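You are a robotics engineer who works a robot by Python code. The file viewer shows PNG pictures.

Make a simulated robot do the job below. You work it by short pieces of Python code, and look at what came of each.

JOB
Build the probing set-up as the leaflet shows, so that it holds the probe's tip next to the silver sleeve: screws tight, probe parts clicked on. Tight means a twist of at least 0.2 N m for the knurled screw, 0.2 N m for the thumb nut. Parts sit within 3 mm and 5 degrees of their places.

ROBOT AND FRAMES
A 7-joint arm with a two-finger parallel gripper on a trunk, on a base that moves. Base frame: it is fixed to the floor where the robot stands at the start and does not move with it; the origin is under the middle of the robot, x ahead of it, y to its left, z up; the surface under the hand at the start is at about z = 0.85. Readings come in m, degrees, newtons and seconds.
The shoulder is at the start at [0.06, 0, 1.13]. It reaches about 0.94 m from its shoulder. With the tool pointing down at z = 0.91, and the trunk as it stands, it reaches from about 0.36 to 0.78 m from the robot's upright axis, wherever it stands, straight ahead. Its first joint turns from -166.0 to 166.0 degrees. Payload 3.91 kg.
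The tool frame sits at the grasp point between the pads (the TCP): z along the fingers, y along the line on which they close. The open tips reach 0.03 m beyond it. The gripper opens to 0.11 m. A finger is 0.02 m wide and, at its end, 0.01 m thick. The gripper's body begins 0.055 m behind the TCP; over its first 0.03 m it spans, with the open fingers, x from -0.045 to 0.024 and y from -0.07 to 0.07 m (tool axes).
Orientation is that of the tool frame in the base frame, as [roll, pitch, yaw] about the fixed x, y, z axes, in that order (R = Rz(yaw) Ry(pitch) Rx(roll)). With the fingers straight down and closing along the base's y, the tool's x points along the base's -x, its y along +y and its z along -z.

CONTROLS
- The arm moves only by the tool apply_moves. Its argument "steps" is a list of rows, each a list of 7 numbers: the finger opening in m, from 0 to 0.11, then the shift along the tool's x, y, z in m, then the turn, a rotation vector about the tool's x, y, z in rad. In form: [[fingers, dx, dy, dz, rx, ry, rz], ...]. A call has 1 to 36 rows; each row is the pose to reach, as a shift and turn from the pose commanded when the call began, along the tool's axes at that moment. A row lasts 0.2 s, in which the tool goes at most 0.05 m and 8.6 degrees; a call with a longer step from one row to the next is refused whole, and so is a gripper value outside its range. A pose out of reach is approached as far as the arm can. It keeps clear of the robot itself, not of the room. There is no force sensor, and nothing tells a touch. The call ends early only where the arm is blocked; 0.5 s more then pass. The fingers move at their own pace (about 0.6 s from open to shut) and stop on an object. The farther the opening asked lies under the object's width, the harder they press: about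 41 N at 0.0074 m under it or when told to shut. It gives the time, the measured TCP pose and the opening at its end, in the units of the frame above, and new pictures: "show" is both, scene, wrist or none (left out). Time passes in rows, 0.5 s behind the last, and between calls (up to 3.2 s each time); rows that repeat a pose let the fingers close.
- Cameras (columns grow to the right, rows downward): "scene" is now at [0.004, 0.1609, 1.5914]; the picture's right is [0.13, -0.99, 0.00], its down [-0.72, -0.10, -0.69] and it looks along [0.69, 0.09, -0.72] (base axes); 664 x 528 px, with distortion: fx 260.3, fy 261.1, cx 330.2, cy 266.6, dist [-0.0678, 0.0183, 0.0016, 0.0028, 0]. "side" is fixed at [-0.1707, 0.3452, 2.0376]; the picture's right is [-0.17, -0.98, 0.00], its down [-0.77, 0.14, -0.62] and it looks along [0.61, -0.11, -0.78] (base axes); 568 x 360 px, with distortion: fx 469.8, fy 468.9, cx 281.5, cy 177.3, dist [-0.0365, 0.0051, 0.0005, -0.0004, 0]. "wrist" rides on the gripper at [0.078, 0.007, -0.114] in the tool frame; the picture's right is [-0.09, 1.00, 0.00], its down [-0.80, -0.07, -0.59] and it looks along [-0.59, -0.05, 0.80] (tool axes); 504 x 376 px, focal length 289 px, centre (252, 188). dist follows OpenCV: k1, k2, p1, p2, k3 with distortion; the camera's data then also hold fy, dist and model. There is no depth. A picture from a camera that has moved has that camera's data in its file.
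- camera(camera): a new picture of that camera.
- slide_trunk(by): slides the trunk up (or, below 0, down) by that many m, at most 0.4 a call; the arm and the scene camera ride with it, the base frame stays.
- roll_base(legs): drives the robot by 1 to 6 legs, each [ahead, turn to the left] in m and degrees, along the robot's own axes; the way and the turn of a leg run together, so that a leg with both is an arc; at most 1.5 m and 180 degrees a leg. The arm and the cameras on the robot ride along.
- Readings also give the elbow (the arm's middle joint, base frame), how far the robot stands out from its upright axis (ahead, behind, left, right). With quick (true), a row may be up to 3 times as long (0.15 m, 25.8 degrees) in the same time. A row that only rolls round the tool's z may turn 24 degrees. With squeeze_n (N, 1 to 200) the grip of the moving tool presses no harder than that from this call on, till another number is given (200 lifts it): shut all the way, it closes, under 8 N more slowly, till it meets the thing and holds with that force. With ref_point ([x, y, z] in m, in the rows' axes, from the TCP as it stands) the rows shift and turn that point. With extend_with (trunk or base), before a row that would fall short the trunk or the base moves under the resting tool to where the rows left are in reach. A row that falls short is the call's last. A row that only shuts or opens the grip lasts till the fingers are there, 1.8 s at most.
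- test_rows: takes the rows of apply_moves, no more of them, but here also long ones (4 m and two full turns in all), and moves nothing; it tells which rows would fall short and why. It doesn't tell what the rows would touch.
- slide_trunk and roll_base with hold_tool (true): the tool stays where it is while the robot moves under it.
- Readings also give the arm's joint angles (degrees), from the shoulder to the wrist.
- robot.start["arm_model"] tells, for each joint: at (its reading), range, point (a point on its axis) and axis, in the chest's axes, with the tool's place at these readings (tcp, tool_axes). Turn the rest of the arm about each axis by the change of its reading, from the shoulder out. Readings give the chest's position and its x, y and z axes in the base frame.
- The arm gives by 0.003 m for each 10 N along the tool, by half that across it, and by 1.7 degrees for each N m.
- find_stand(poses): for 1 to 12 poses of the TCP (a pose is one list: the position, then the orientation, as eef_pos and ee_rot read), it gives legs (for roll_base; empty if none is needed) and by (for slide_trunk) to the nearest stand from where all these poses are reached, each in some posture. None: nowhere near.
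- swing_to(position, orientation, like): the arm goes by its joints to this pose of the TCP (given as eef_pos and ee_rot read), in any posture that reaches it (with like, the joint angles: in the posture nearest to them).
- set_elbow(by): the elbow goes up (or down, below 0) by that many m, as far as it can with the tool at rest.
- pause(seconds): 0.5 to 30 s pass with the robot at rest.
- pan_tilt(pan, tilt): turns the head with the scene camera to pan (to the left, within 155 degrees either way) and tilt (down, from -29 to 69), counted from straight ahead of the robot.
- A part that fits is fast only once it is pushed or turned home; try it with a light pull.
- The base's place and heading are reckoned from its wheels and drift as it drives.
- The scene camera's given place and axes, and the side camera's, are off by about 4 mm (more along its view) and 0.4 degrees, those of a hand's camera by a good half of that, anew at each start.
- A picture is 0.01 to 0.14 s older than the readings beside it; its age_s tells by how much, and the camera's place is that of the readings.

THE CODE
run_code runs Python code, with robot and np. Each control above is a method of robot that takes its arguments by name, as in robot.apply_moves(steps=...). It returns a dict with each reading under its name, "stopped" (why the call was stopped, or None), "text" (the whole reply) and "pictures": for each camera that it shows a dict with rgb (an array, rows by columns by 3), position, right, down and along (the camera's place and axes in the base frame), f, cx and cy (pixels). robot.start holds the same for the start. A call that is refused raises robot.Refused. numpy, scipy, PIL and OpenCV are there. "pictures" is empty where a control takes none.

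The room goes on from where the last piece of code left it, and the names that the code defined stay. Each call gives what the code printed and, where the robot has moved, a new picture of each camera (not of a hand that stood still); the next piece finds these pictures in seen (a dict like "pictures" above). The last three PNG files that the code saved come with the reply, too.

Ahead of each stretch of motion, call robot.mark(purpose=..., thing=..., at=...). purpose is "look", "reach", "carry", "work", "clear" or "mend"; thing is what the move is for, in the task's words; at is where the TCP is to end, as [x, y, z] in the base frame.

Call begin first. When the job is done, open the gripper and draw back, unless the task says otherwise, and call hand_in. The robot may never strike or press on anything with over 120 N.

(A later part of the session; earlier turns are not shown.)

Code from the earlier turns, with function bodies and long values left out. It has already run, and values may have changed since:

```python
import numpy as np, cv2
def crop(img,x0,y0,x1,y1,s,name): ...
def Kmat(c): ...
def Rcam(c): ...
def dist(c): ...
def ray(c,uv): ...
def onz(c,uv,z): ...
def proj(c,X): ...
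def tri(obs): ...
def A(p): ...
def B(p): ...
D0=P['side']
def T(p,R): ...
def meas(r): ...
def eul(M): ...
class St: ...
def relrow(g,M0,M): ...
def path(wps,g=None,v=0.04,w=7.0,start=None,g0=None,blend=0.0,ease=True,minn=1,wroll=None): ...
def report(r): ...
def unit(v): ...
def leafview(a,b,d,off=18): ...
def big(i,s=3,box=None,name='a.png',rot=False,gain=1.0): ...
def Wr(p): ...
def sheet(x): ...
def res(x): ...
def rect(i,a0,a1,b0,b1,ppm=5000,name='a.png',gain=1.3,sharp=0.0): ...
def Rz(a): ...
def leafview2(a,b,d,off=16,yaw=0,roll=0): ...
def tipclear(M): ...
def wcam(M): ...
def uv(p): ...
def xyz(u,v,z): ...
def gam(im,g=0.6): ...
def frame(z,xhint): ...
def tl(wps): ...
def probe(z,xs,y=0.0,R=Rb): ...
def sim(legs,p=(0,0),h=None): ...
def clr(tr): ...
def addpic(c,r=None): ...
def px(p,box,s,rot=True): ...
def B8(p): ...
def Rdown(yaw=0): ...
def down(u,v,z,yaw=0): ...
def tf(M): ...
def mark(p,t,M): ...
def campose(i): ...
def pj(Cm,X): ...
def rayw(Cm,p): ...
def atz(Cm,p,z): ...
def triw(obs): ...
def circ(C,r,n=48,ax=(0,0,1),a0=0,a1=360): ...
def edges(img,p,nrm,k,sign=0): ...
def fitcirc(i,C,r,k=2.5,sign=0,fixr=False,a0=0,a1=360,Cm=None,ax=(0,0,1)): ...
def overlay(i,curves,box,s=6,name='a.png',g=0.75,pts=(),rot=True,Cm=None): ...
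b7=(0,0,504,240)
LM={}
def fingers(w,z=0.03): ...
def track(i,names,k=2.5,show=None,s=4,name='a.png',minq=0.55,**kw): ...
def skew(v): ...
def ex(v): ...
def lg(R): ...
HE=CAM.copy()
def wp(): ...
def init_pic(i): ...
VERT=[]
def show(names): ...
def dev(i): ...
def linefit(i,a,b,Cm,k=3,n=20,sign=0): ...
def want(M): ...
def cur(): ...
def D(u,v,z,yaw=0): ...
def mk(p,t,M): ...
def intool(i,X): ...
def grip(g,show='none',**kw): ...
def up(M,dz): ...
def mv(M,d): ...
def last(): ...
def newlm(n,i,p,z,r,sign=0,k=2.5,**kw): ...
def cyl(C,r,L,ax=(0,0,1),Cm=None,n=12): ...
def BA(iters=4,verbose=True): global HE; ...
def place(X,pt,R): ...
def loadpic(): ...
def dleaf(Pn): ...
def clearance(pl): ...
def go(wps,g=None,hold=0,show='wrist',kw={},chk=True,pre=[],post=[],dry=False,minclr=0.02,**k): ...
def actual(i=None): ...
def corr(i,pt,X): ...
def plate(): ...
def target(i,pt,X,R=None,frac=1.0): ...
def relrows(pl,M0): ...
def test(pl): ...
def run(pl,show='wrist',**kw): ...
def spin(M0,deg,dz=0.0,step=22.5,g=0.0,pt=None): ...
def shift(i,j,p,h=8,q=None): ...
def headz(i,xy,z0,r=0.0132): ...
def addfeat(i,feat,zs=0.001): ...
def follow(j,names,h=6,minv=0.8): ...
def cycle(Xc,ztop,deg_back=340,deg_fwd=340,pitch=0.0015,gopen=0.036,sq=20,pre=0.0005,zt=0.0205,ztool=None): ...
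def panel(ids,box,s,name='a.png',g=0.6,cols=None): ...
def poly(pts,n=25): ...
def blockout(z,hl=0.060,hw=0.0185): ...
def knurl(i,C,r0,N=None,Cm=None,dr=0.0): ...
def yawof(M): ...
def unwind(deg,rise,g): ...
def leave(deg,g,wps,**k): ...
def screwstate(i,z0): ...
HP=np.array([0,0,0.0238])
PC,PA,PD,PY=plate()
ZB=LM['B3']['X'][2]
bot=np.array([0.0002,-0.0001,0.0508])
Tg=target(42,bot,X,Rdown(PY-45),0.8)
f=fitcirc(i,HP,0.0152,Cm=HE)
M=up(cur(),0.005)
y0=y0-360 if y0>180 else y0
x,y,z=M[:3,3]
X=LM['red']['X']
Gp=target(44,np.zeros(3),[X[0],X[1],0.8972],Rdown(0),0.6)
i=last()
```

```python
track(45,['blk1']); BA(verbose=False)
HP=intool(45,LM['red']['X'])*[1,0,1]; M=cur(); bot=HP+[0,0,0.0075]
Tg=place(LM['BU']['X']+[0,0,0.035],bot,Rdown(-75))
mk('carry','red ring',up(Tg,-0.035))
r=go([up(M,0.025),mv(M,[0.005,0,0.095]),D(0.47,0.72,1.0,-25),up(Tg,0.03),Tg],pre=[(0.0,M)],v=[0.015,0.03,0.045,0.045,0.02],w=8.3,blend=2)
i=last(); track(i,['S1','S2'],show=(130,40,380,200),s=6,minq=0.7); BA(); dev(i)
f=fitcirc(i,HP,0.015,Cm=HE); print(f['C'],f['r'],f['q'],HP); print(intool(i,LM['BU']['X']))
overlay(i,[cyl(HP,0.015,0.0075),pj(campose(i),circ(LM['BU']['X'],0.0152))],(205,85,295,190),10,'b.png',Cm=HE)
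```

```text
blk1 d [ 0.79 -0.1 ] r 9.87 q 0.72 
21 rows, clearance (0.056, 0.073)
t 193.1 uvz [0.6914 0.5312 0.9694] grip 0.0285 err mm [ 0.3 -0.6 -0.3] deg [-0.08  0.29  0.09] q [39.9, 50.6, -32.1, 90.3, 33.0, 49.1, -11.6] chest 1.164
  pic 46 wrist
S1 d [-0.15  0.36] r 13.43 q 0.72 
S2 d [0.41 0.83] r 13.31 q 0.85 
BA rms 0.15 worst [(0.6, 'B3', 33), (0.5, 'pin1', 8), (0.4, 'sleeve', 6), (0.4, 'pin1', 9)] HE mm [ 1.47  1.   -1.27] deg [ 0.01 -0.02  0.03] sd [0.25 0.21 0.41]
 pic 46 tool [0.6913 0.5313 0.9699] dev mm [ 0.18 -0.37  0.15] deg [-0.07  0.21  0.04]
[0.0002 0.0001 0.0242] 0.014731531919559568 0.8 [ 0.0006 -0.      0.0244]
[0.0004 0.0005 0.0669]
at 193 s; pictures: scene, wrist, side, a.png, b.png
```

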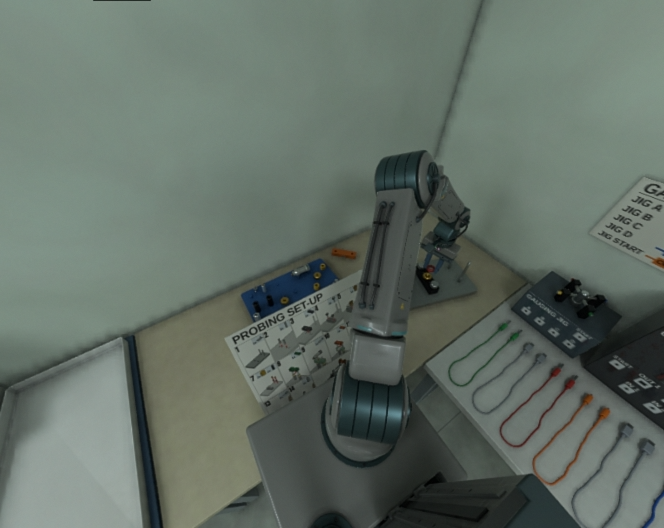

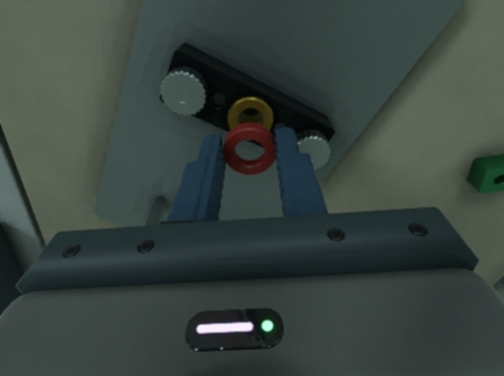

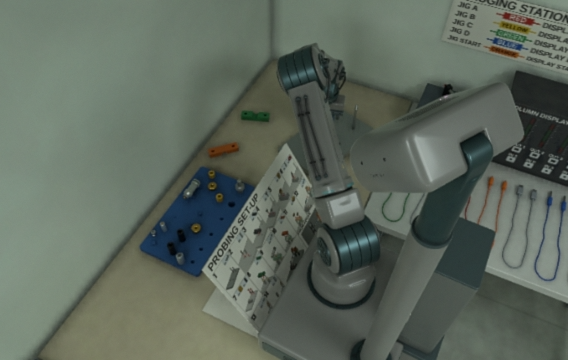

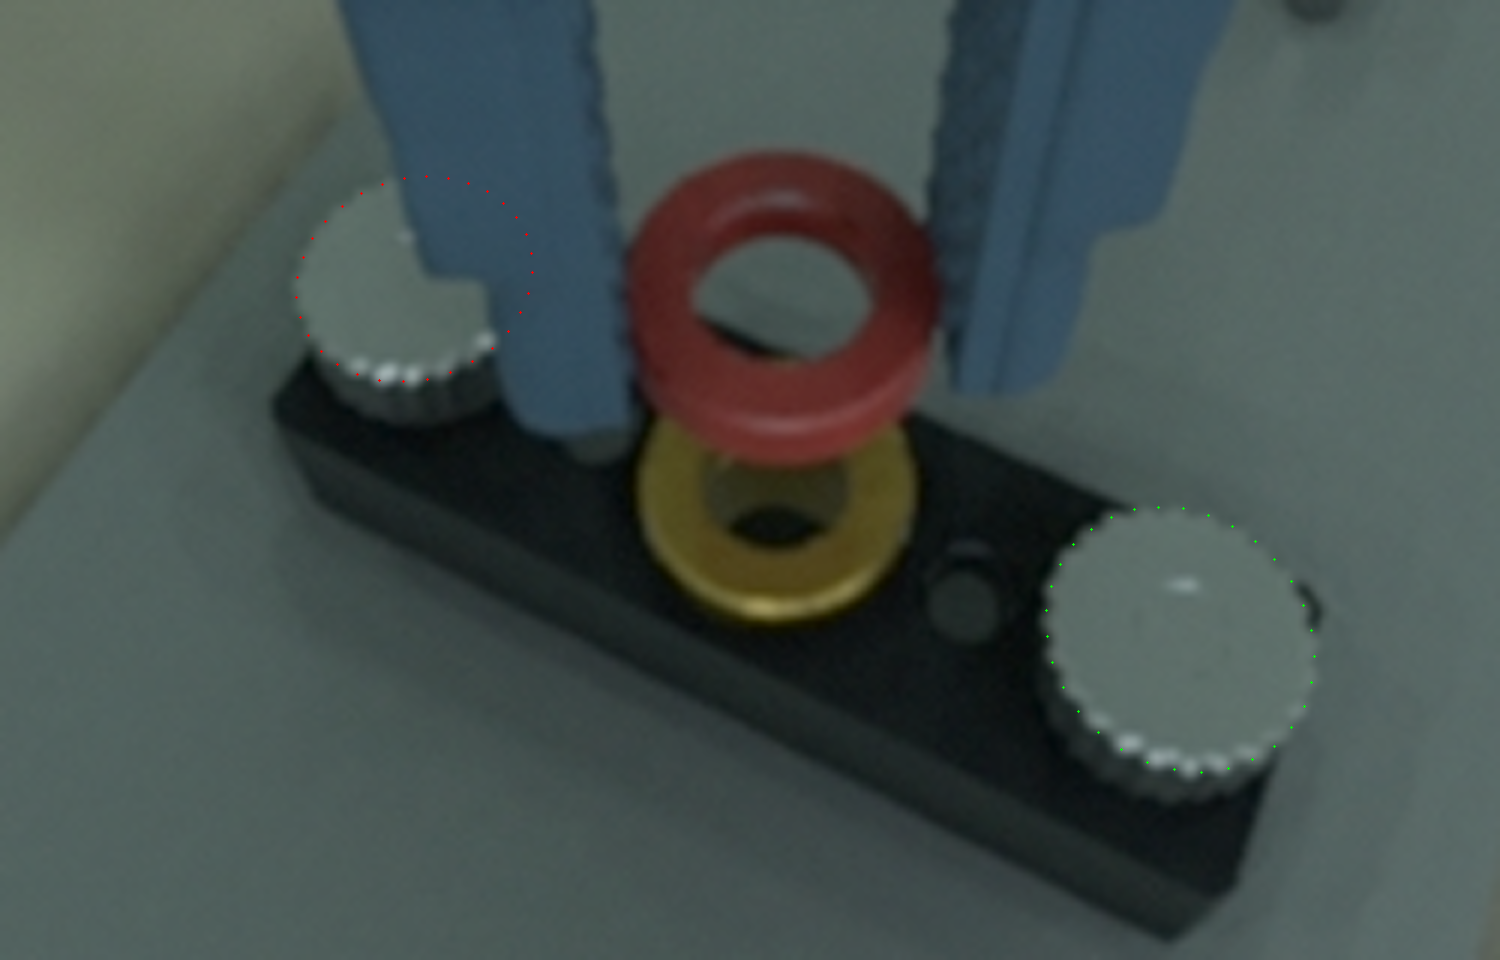

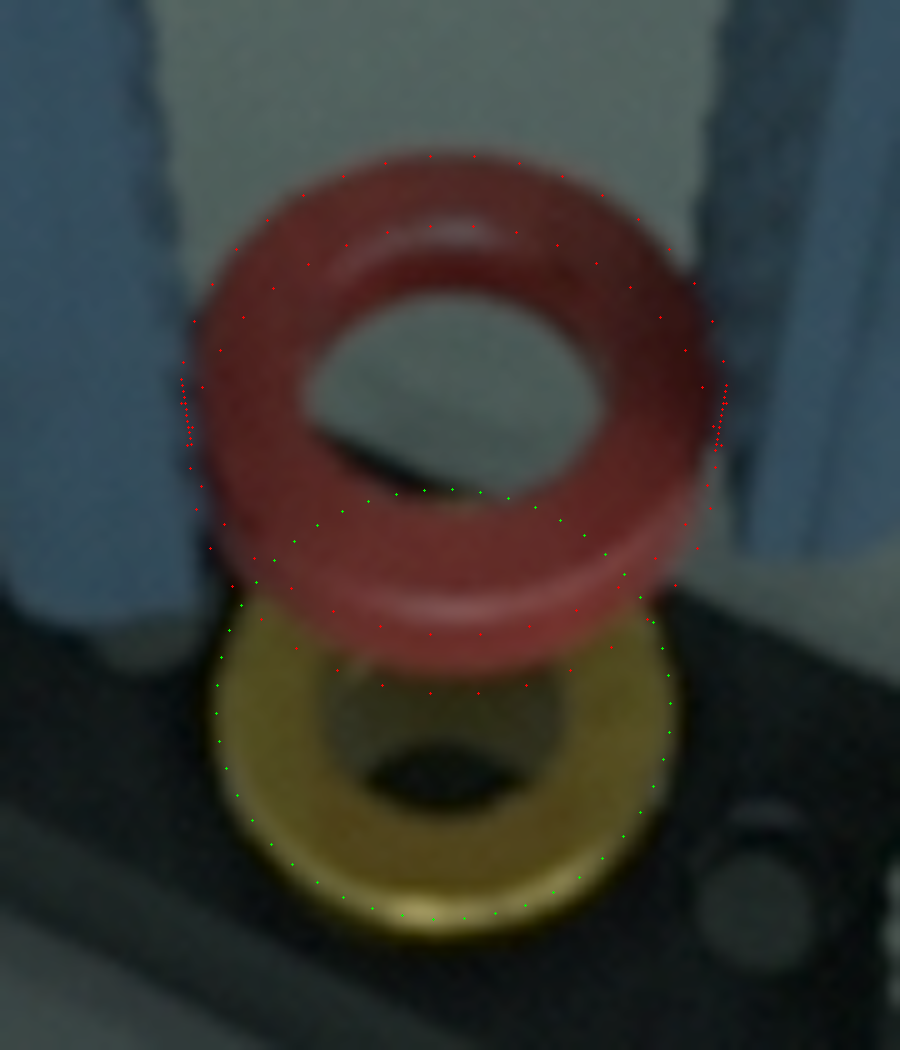

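```python
bot=np.array([0.0001,0.0001,0.0315])
Tg=target(46,bot,LM['BU']['X']+[0,0,0.0005],Rdown(-75),0.8); print(Tg[:3,3])
r=go([up(Tg,0.008),up(Tg,-0.0012)],v=[0.012,0.004])
i=loadpic(); track(i,['S2'],show=(130,60,380,220),s=6); BA(); dev(i)
f=fitcirc(i,HP,0.015,Cm=HE); print(f['C']); print(intool(i,LM['BU']['X']))
```

```text
[0.6905 0.5318 0.9349]
7 rows, clearance (0.146, 0.289)
t 194.8 uvz [0.6905 0.5316 0.935 ] grip 0.0285 err mm [-0.  -0.2  1.3] deg [-0.08 -0.15  0.12] q [40.9, 53.5, -30.2, 90.8, 34.6, 45.0, -12.7] chest 1.164
  pic 47 wrist
S2 d [-0.53  0.38] r 13.22 q 0.78 
BA rms 0.14 worst [(0.6, 'B3', 33), (0.5, 'pin1', 8), (0.4, 'sleeve', 6), (0.4, 'pin1', 9)] HE mm [ 1.47  1.01 -1.27] deg [ 0.01 -0.02  0.03] sd [0.24 0.21 0.41]
 pic 47 tool [0.6905 0.5319 0.9353] dev mm [-0.05  0.11  1.59] deg [-0.12 -0.15  0.09]
[0.0002 0.0002 0.0242]
[ 0.0002 -0.0003  0.0323]
at 195 s; pictures: scene, wrist, side, a.png
```

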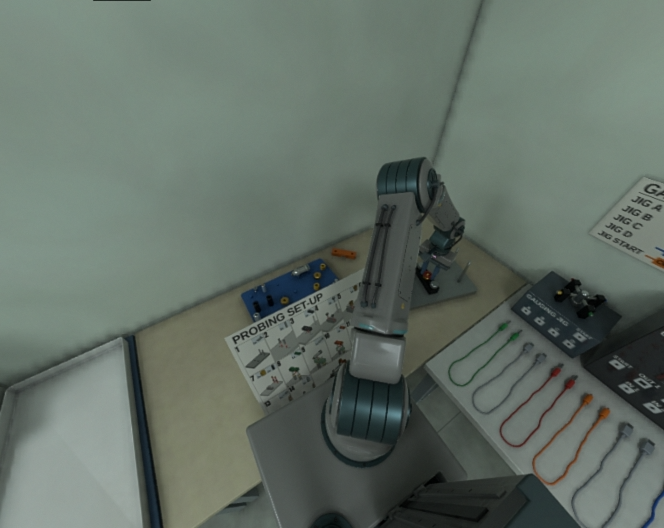

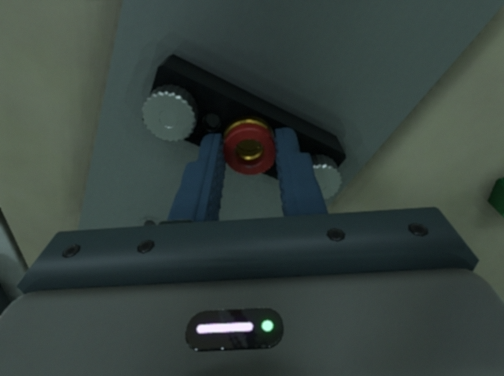

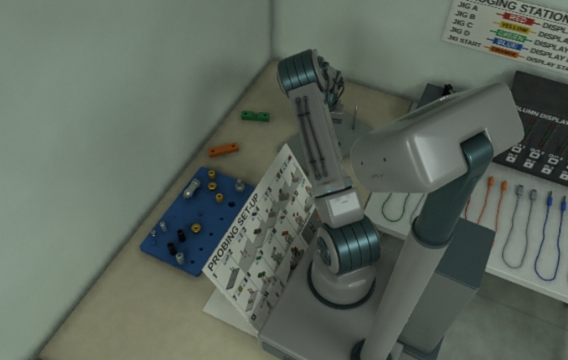

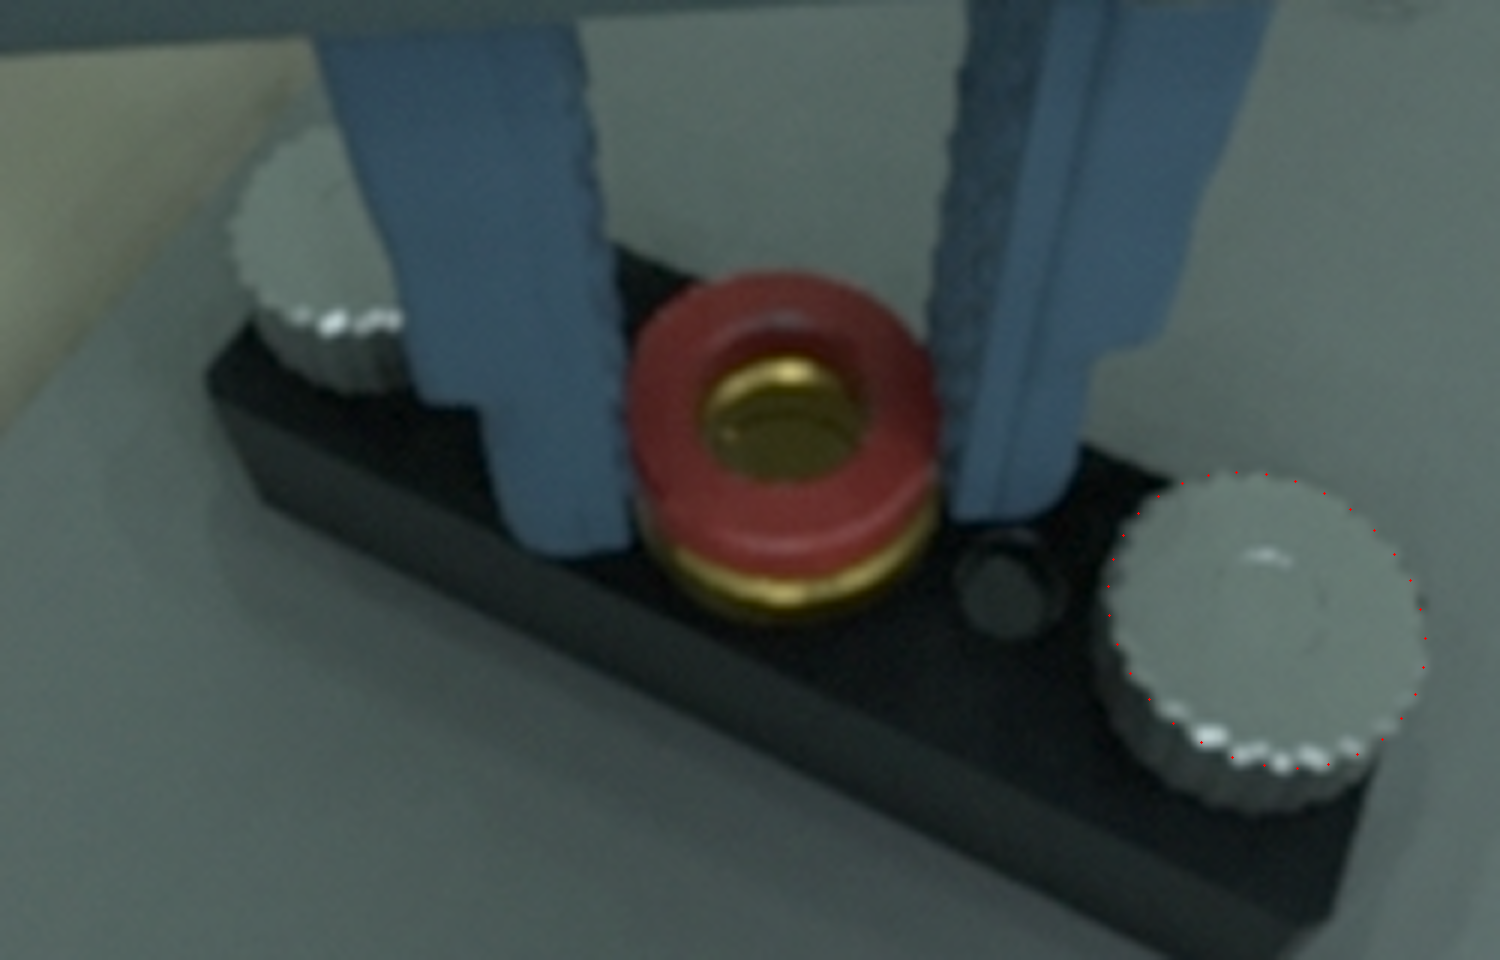

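```python
X=LM['mand']['X']
overlay(41,[circ(X,0.006),circ(X-[0,0,0.024],0.006),circ(X-[0,0,0.028],0.0145),circ(X-[0,0,0.037],0.0145),circ(np.r_[X[:2],0.8645],0.008)],(100,125,190,225),9,'b.png')
LM['RG']=dict(X=actual()[:3,:3]@np.array([0.0002,0.0001,0.0242])+actual()[:3,3],r=0.0148,obs={}); print(LM['RG']['X'],LM['BU']['X'])
M=up(cur(),0.001); y0=-75
mk('clear','red ring',up(M,0.04))
go([],pre=[(0.0,M),(0.039,M)],show='none')
Gp=D(X[0],X[1],X[2]+0.03-0.016); x,y,z=M[:3,3]
mk('reach','mandrel',Gp)
r=go([up(M,0.022),D(x-0.01,y+0.01,z+0.06,y0+5),D(0.51,0.69,1.0,-28),up(Gp,0.06),up(Gp,0.025),Gp],g=[0.039,0.039,0.028,0.026,0.026,0.026],v=[0.015,0.04,0.045,0.04,0.025,0.012],w=8.3,blend=2)
i=last(); track(i,['mand','t4','yel2','yel1','nut2'],show=(50,70,450,230),s=4,minq=0.65); BA(); dev(i); print(intool(i,LM['mand']['X']))
```

```text
[0.6904 0.5319 0.9111] [0.6906 0.5316 0.903 ]
2 rows, clearance (0.147, 0.289)
t 195.7 uvz [0.6908 0.5319 0.9345] grip 0.0384 err mm [ 0.3  0.1 -0.2] deg [-0.08 -0.15  0.12] q [40.9, 53.5, -30.1, 90.8, 34.6, 44.9, -12.7] chest 1.164
17 rows, clearance (0.031, 0.145)
t 199.5 uvz [0.3904 0.6805 0.9294] grip 0.0258 err mm [ 1.   0.4 -0.2] deg [-0.   -0.2  -0.11] q [14.3, 40.0, -12.8, 115.2, 18.3, 26.4, -42.2] chest 1.1639
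  pic 48 wrist
mand d [0.42 0.38] r 6.04 q 0.47 REJ
t4 d [-0.63 -0.44] r 5.56 q 1.0 
yel2 d [-0.27 -0.01] r 10.07 q 0.97 
yel1 d [-0.11 -0.79] r 10.47 q 0.55 REJ
nut2 d [1.4  0.58] r 13.41 q 0.38 REJ
BA rms 0.14 worst [(0.6, 'B3', 33), (0.5, 'pin1', 8), (0.4, 'sleeve', 6), (0.4, 'pin1', 9)] HE mm [ 1.47  1.   -1.27] deg [ 0.01 -0.02  0.03] sd [0.24 0.21 0.41]
 pic 48 tool [0.3893 0.6803 0.9297] dev mm [-0.09  0.16  0.08] deg [ 0.04 -0.13 -0.18]
[ 0.0001 -0.0002  0.0142]
at 200 s; pictures: scene, wrist, side, b.png, a.png
```

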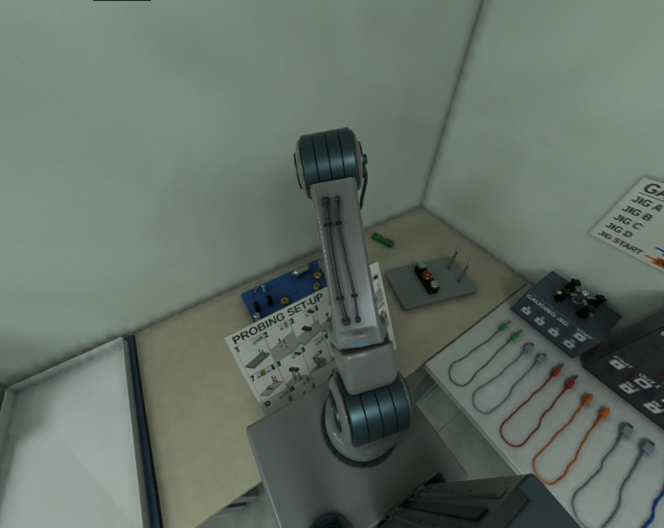

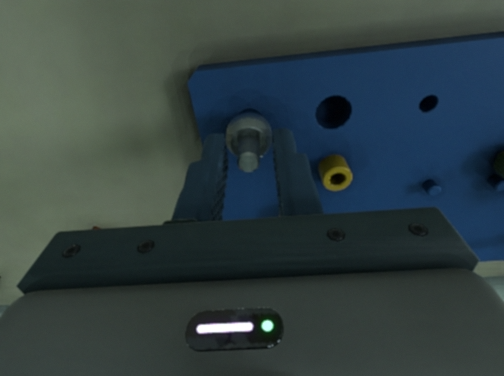

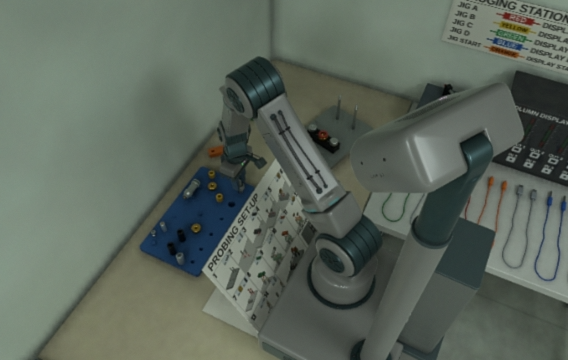

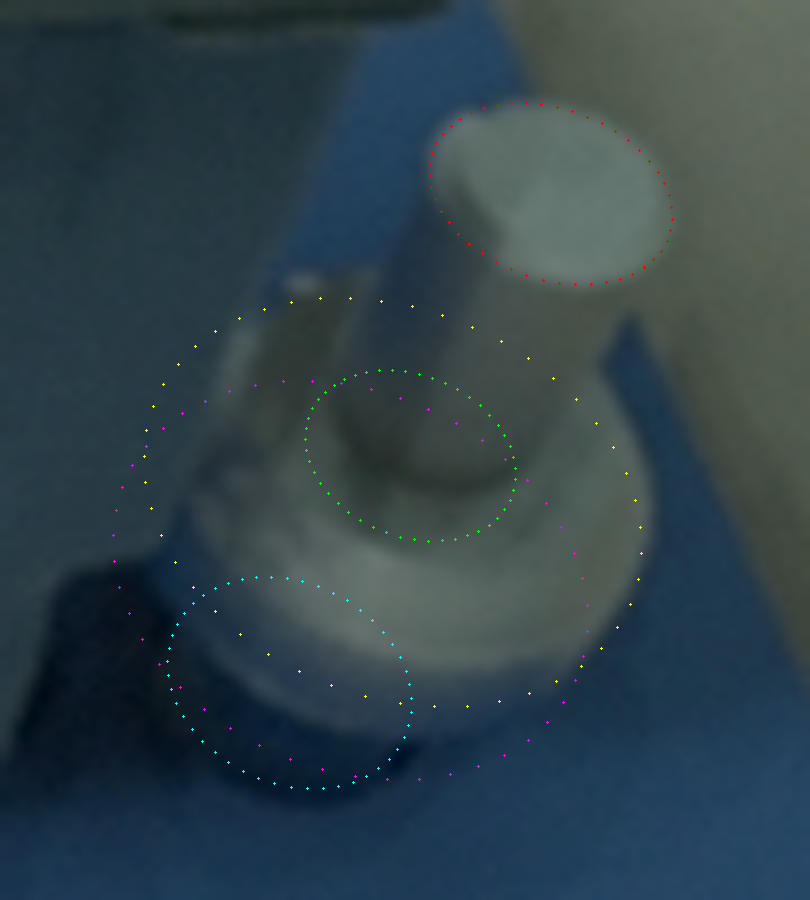

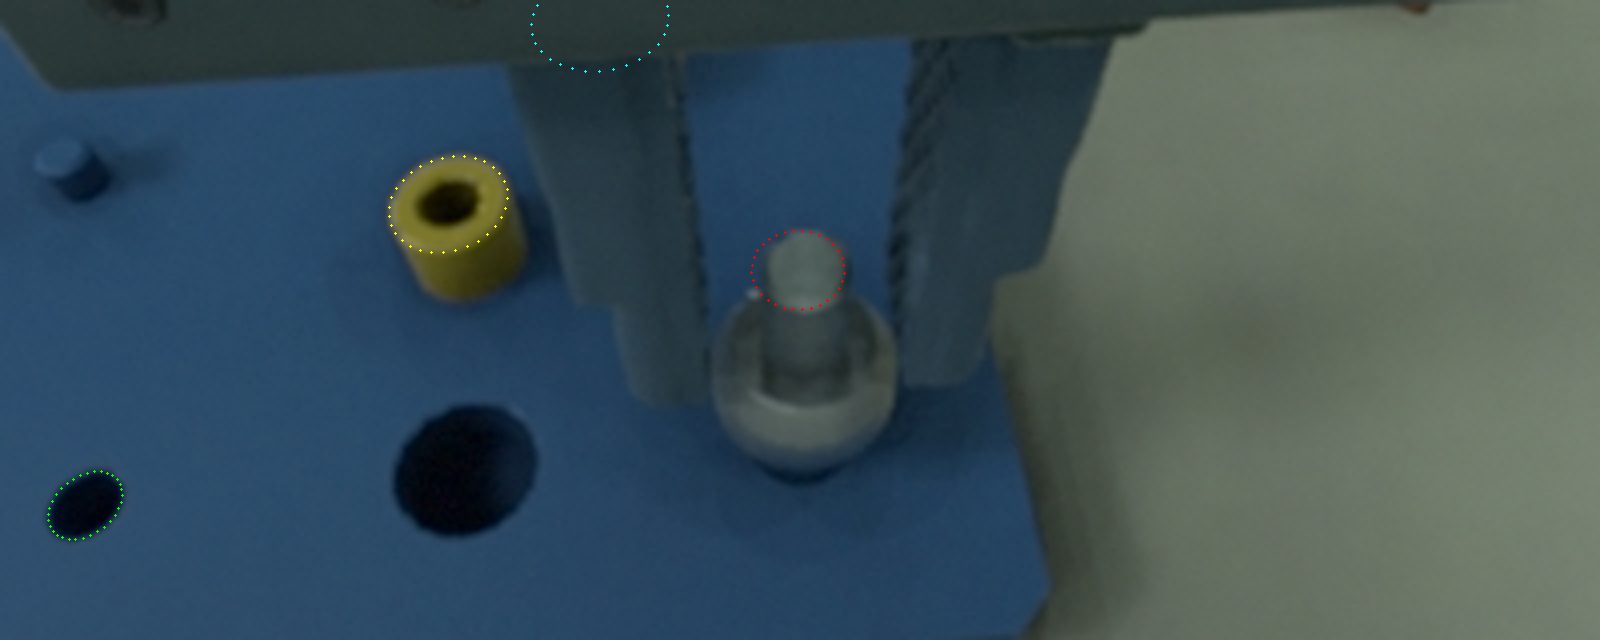

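```python
HP=np.array([0.0001,0,0.0142]); M=mv(cur(),[0.0004,0,0]); bot=HP+[0,0,0.063]
Tg=place(np.r_[LM['BU']['X'][:2],0.911+0.028],bot,Rdown(-90))
mk('carry','mandrel',up(Tg,-0.058))
r=go([up(M,0.025),mv(M,[0.02,0.008,0.085]),D(0.50,0.69,1.03,-25),up(Tg,0.02),Tg],pre=[(0.0,M)],v=[0.015,0.03,0.045,0.04,0.02],w=8.3,blend=2)
i=last(); track(i,['S1','S2'],show=(130,40,380,200),s=6,minq=0.7); BA(); dev(i)
f=fitcirc(i,HP,0.006,Cm=HE,a0=100,a1=260,fixr=True); print(f['C'],f['q']); print(intool(i,LM['BU']['X']),intool(i,LM['RG']['X']))
overlay(i,[cyl(HP,0.006,0.02),cyl(HP+[0,0,0.024],0.0145,0.009),cyl(HP+[0,0,0.033],0.008,0.030),pj(campose(i),circ(LM['RG']['X'],0.0148))],(205,75,295,190),9,'b.png',Cm=HE)
```

```text
19 rows, clearance (0.033, 0.145)
t 203.9 uvz [0.6907 0.5317 1.0163] grip 0.0107 err mm [-0.   0.2  0.1] deg [-0.   -0.2  -0.11] q [36.5, 47.2, -37.4, 90.1, 33.3, 54.1, 3.4] chest 1.1639
  pic 49 wrist
S1 d [-0.   -0.39] r 13.34 q 0.97 
S2 d [0.13 0.25] r 13.5 q 0.78 
BA rms 0.15 worst [(0.6, 'B3', 33), (0.5, 'pin1', 8), (0.4, 'sleeve', 6), (0.4, 'pin1', 9)] HE mm [ 1.44  1.   -1.26] deg [ 0.01 -0.02  0.03] sd [0.24 0.21 0.4 ]
 pic 49 tool [0.6905 0.532  1.0164] dev mm [-0.17  0.41  0.12] deg [-0.07 -0.17 -0.15]
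[ 0.0005 -0.0003  0.0145] 0.85
[ 0.0003 -0.0003  0.1133] [0.0004 0.     0.1053]
at 204 s; pictures: scene, wrist, side, a.png, b.png
```

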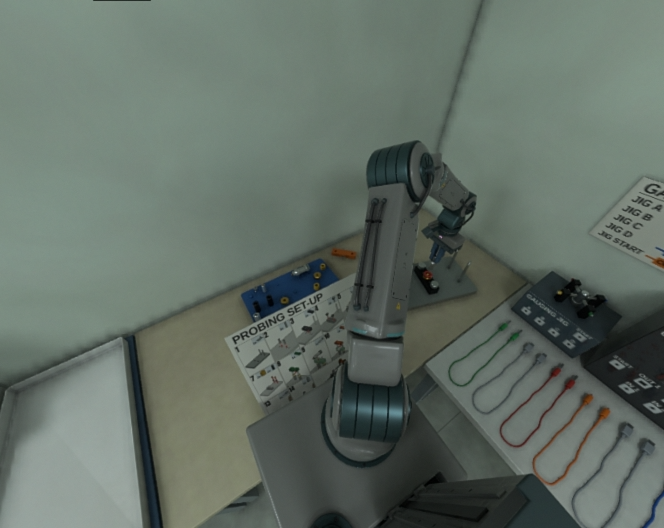

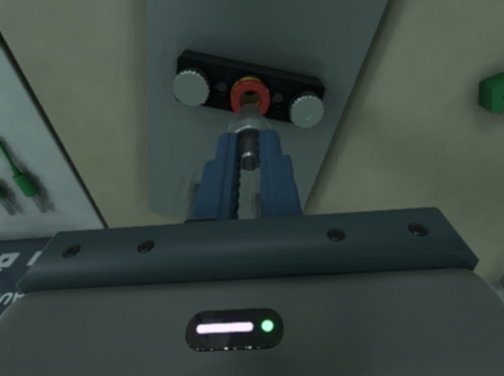

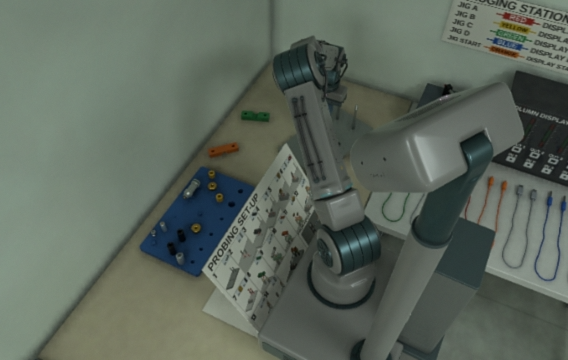

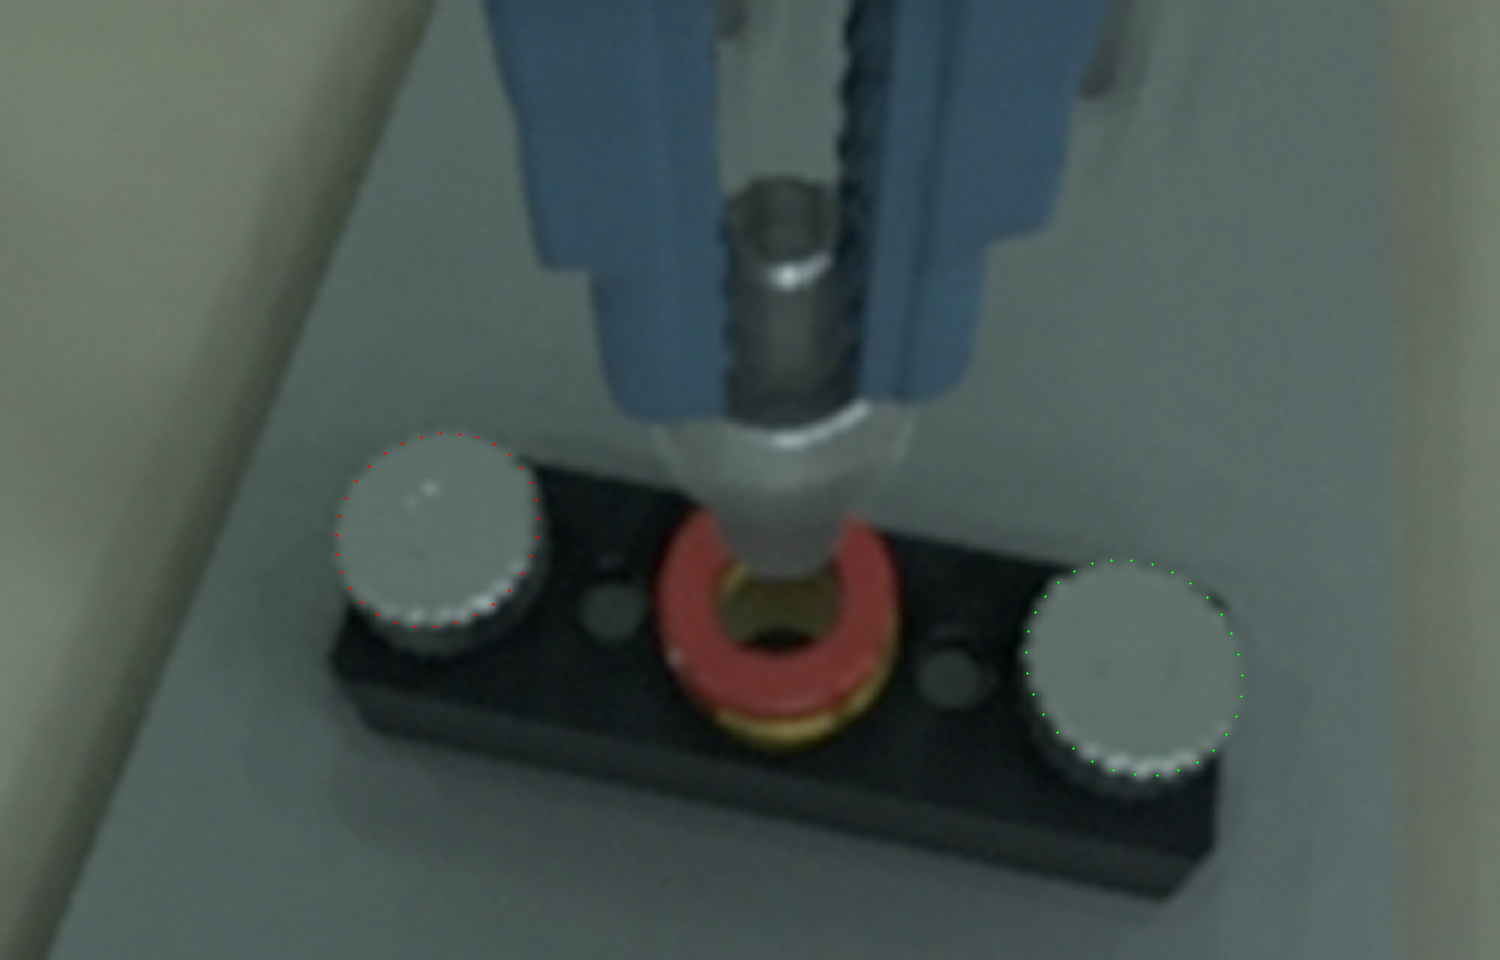

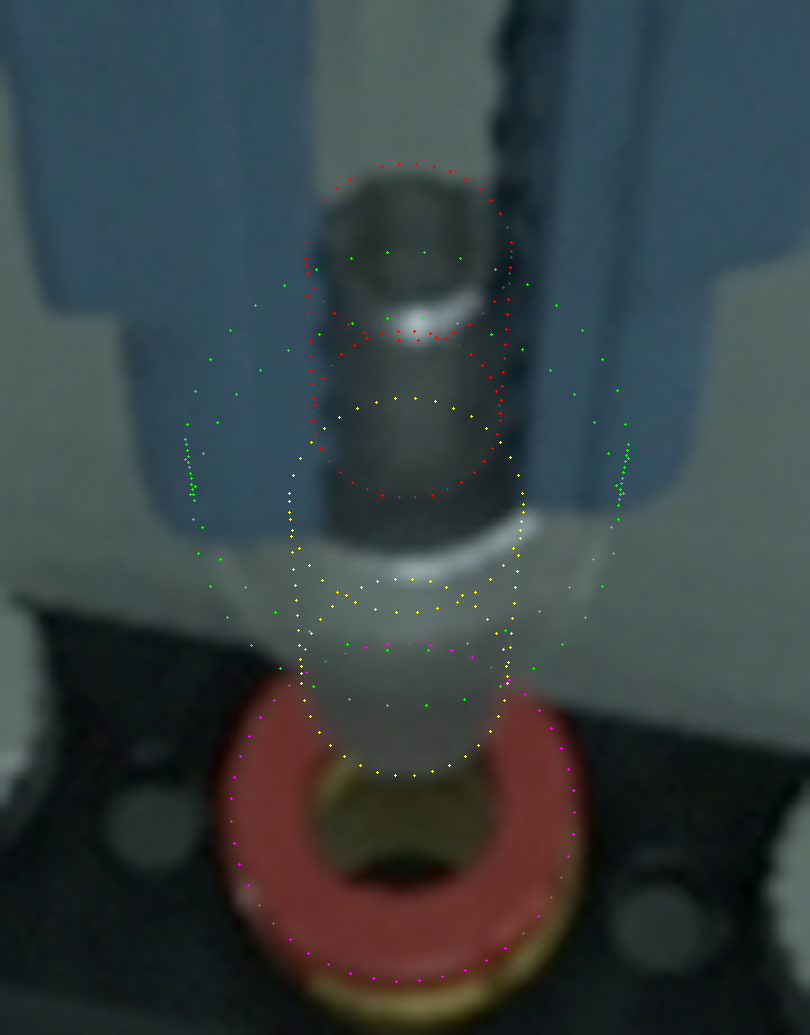

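```python
bot=np.array([0.0003,-0.0001,0.0772]); X=np.r_[(LM['BU']['X'][:2]*2+LM['RG']['X'][:2])/3,0.9115-0.030]
Tg=target(49,bot,X,Rdown(-90),0.8); print(Tg[:3,3])
mk('work','mandrel',Tg)
r=go([up(Tg,0.036),up(Tg,0.016),up(Tg,-0.003)],v=[0.012,0.005,0.007])
i=loadpic(); track(i,['S1','S2'],show=(130,70,380,220),s=6,minq=0.7); BA(); dev(i)
f=fitcirc(i,HP,0.006,Cm=HE,a0=100,a1=260,fixr=True); print(f['C'],f['q'])
```

```text
[0.6909 0.5315 0.9586]
11 rows, clearance (0.154, 0.298)
t 206.3 uvz [0.6919 0.531  0.9589] grip 0.0107 err mm [ 1.  -0.4  3.3] deg [ 0.05 -0.03 -0.23] q [38.3, 52.6, -34.7, 90.5, 37.2, 49.0, 0.7] chest 1.1642
  pic 50 wrist
S1 d [0.3  0.14] r 13.2 q 0.85 
S2 d [0.65 0.53] r 13.33 q 0.83 
BA rms 0.14 worst [(0.6, 'B3', 33), (0.5, 'pin1', 8), (0.4, 'sleeve', 6), (0.4, 'pin1', 9)] HE mm [ 1.45  0.99 -1.26] deg [ 0.01 -0.02  0.03] sd [0.24 0.21 0.4 ]
 pic 50 tool [0.691  0.5316 0.9586] dev mm [0.04 0.13 2.99] deg [ 0.09 -0.04 -0.23]
[ 0.0005 -0.0003  0.0145] 0.85
at 206 s; pictures: scene, wrist, side, a.png
```

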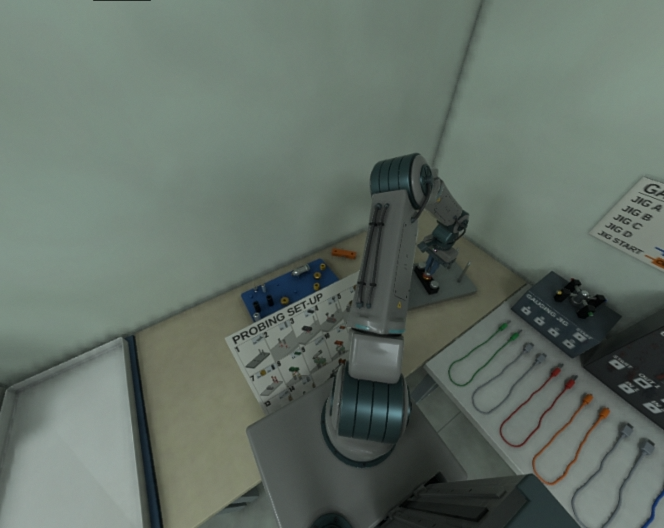

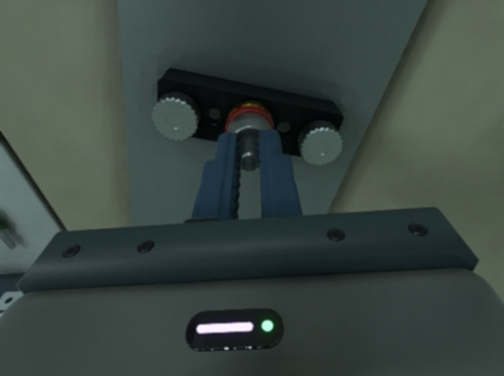

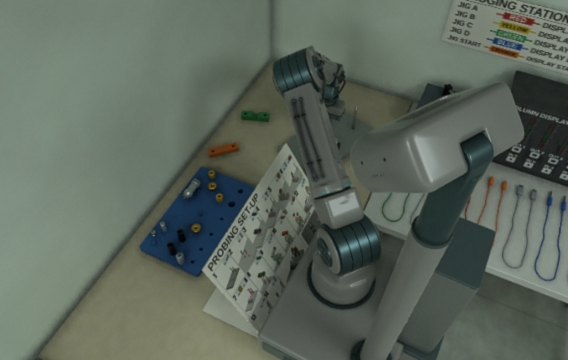

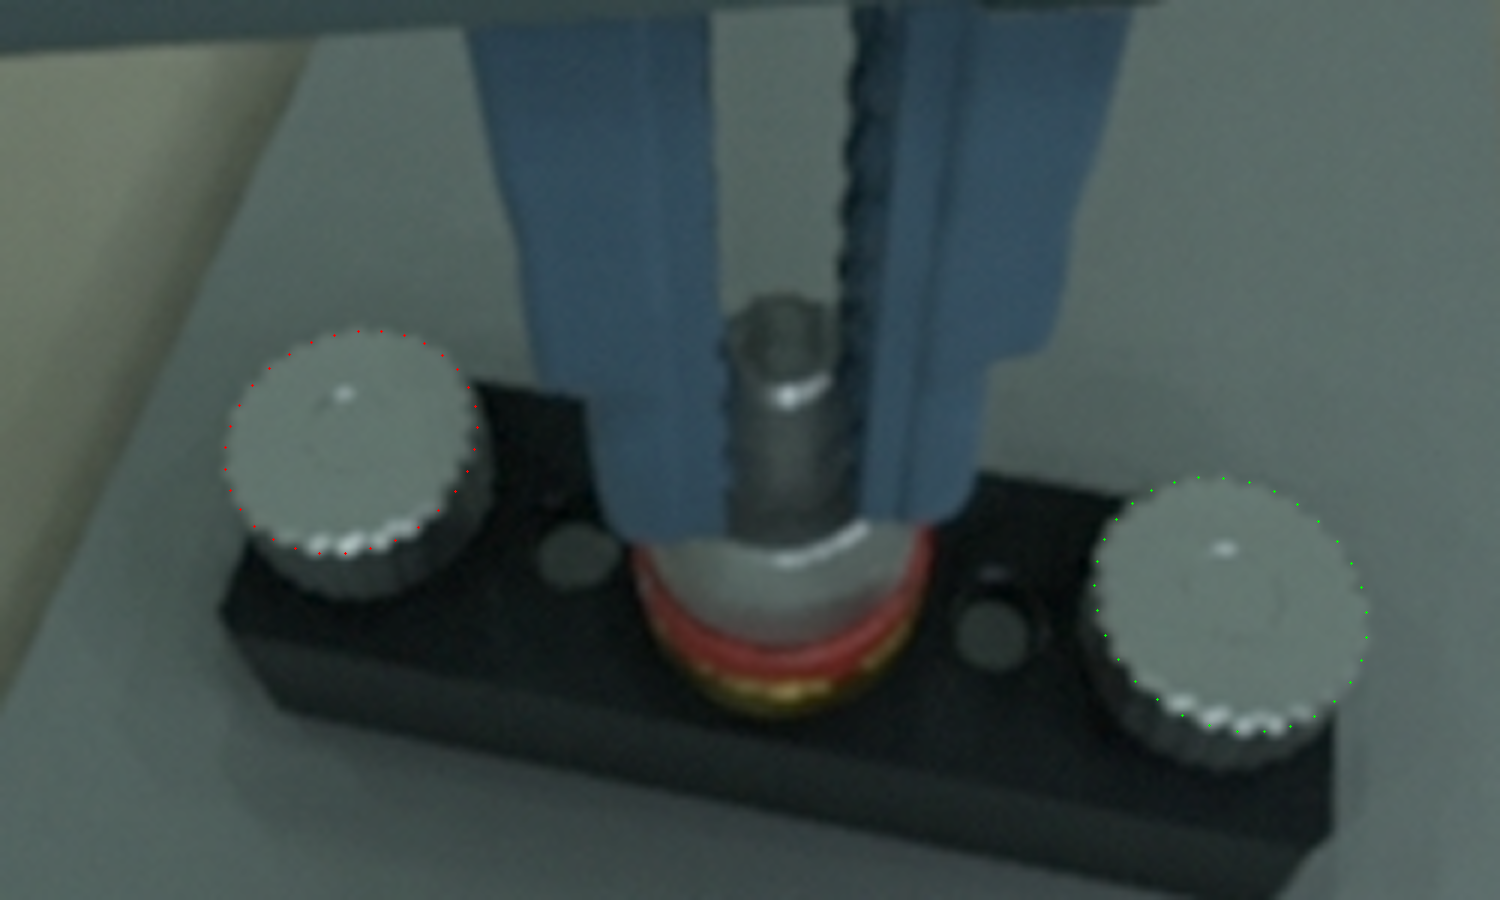

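```python
LM['MT']=dict(X=actual()[:3,:3]@HP+actual()[:3,3],r=0.006,obs={})
PC,PA,PD,PY=plate()
for nm,i,p in [('far',21,px((1282,112),b7,3)),('near',21,px((1458,412),b7,3)),('near',10,px((1248,122),b7,3))]:
    X=atz(campose(i),p,PC[2]); print(nm,i,X,(X-PC)@PA,(X-PC)@PD)
for nm,pb,pt in [('far',(869,156),(880,64)),('near',(933,193),(945,101))]:
    Xb=onz(D0,B(pb),0.8705); o,d=ray(D0,B(pt)); t=(Xb[:2]-o[:2])@d[:2]/(d[:2]@d[:2]); print(nm,uv(Xb),(o+t*d)[2])
S=seen['scene']; crop(gam(S['rgb'],0.8),410,225,490,300,10,'a.png')
rect(0,0.0,0.14,-0.06,0.03,9000,sharp=0.8,name='b.png')
rect(2,0.0,0.14,-0.06,0.02,10000,sharp=0.8,name='c.png')
```

```text
far 21 [0.8179 0.5308 0.8706] 0.12226303250244051 0.03538886576747681
near 21 [0.7983 0.4635 0.8706] 0.12269140947420007 -0.034722117313469414
near 10 [0.8013 0.4632 0.8706] 0.12568891467869076 -0.03412285042648385
far [0.8204 0.5265 0.8705] 0.9778695447020502
near [0.8022 0.4595 0.8705] 0.9777421794179095
at 206 s; pictures: a.png, b.png, c.png
```

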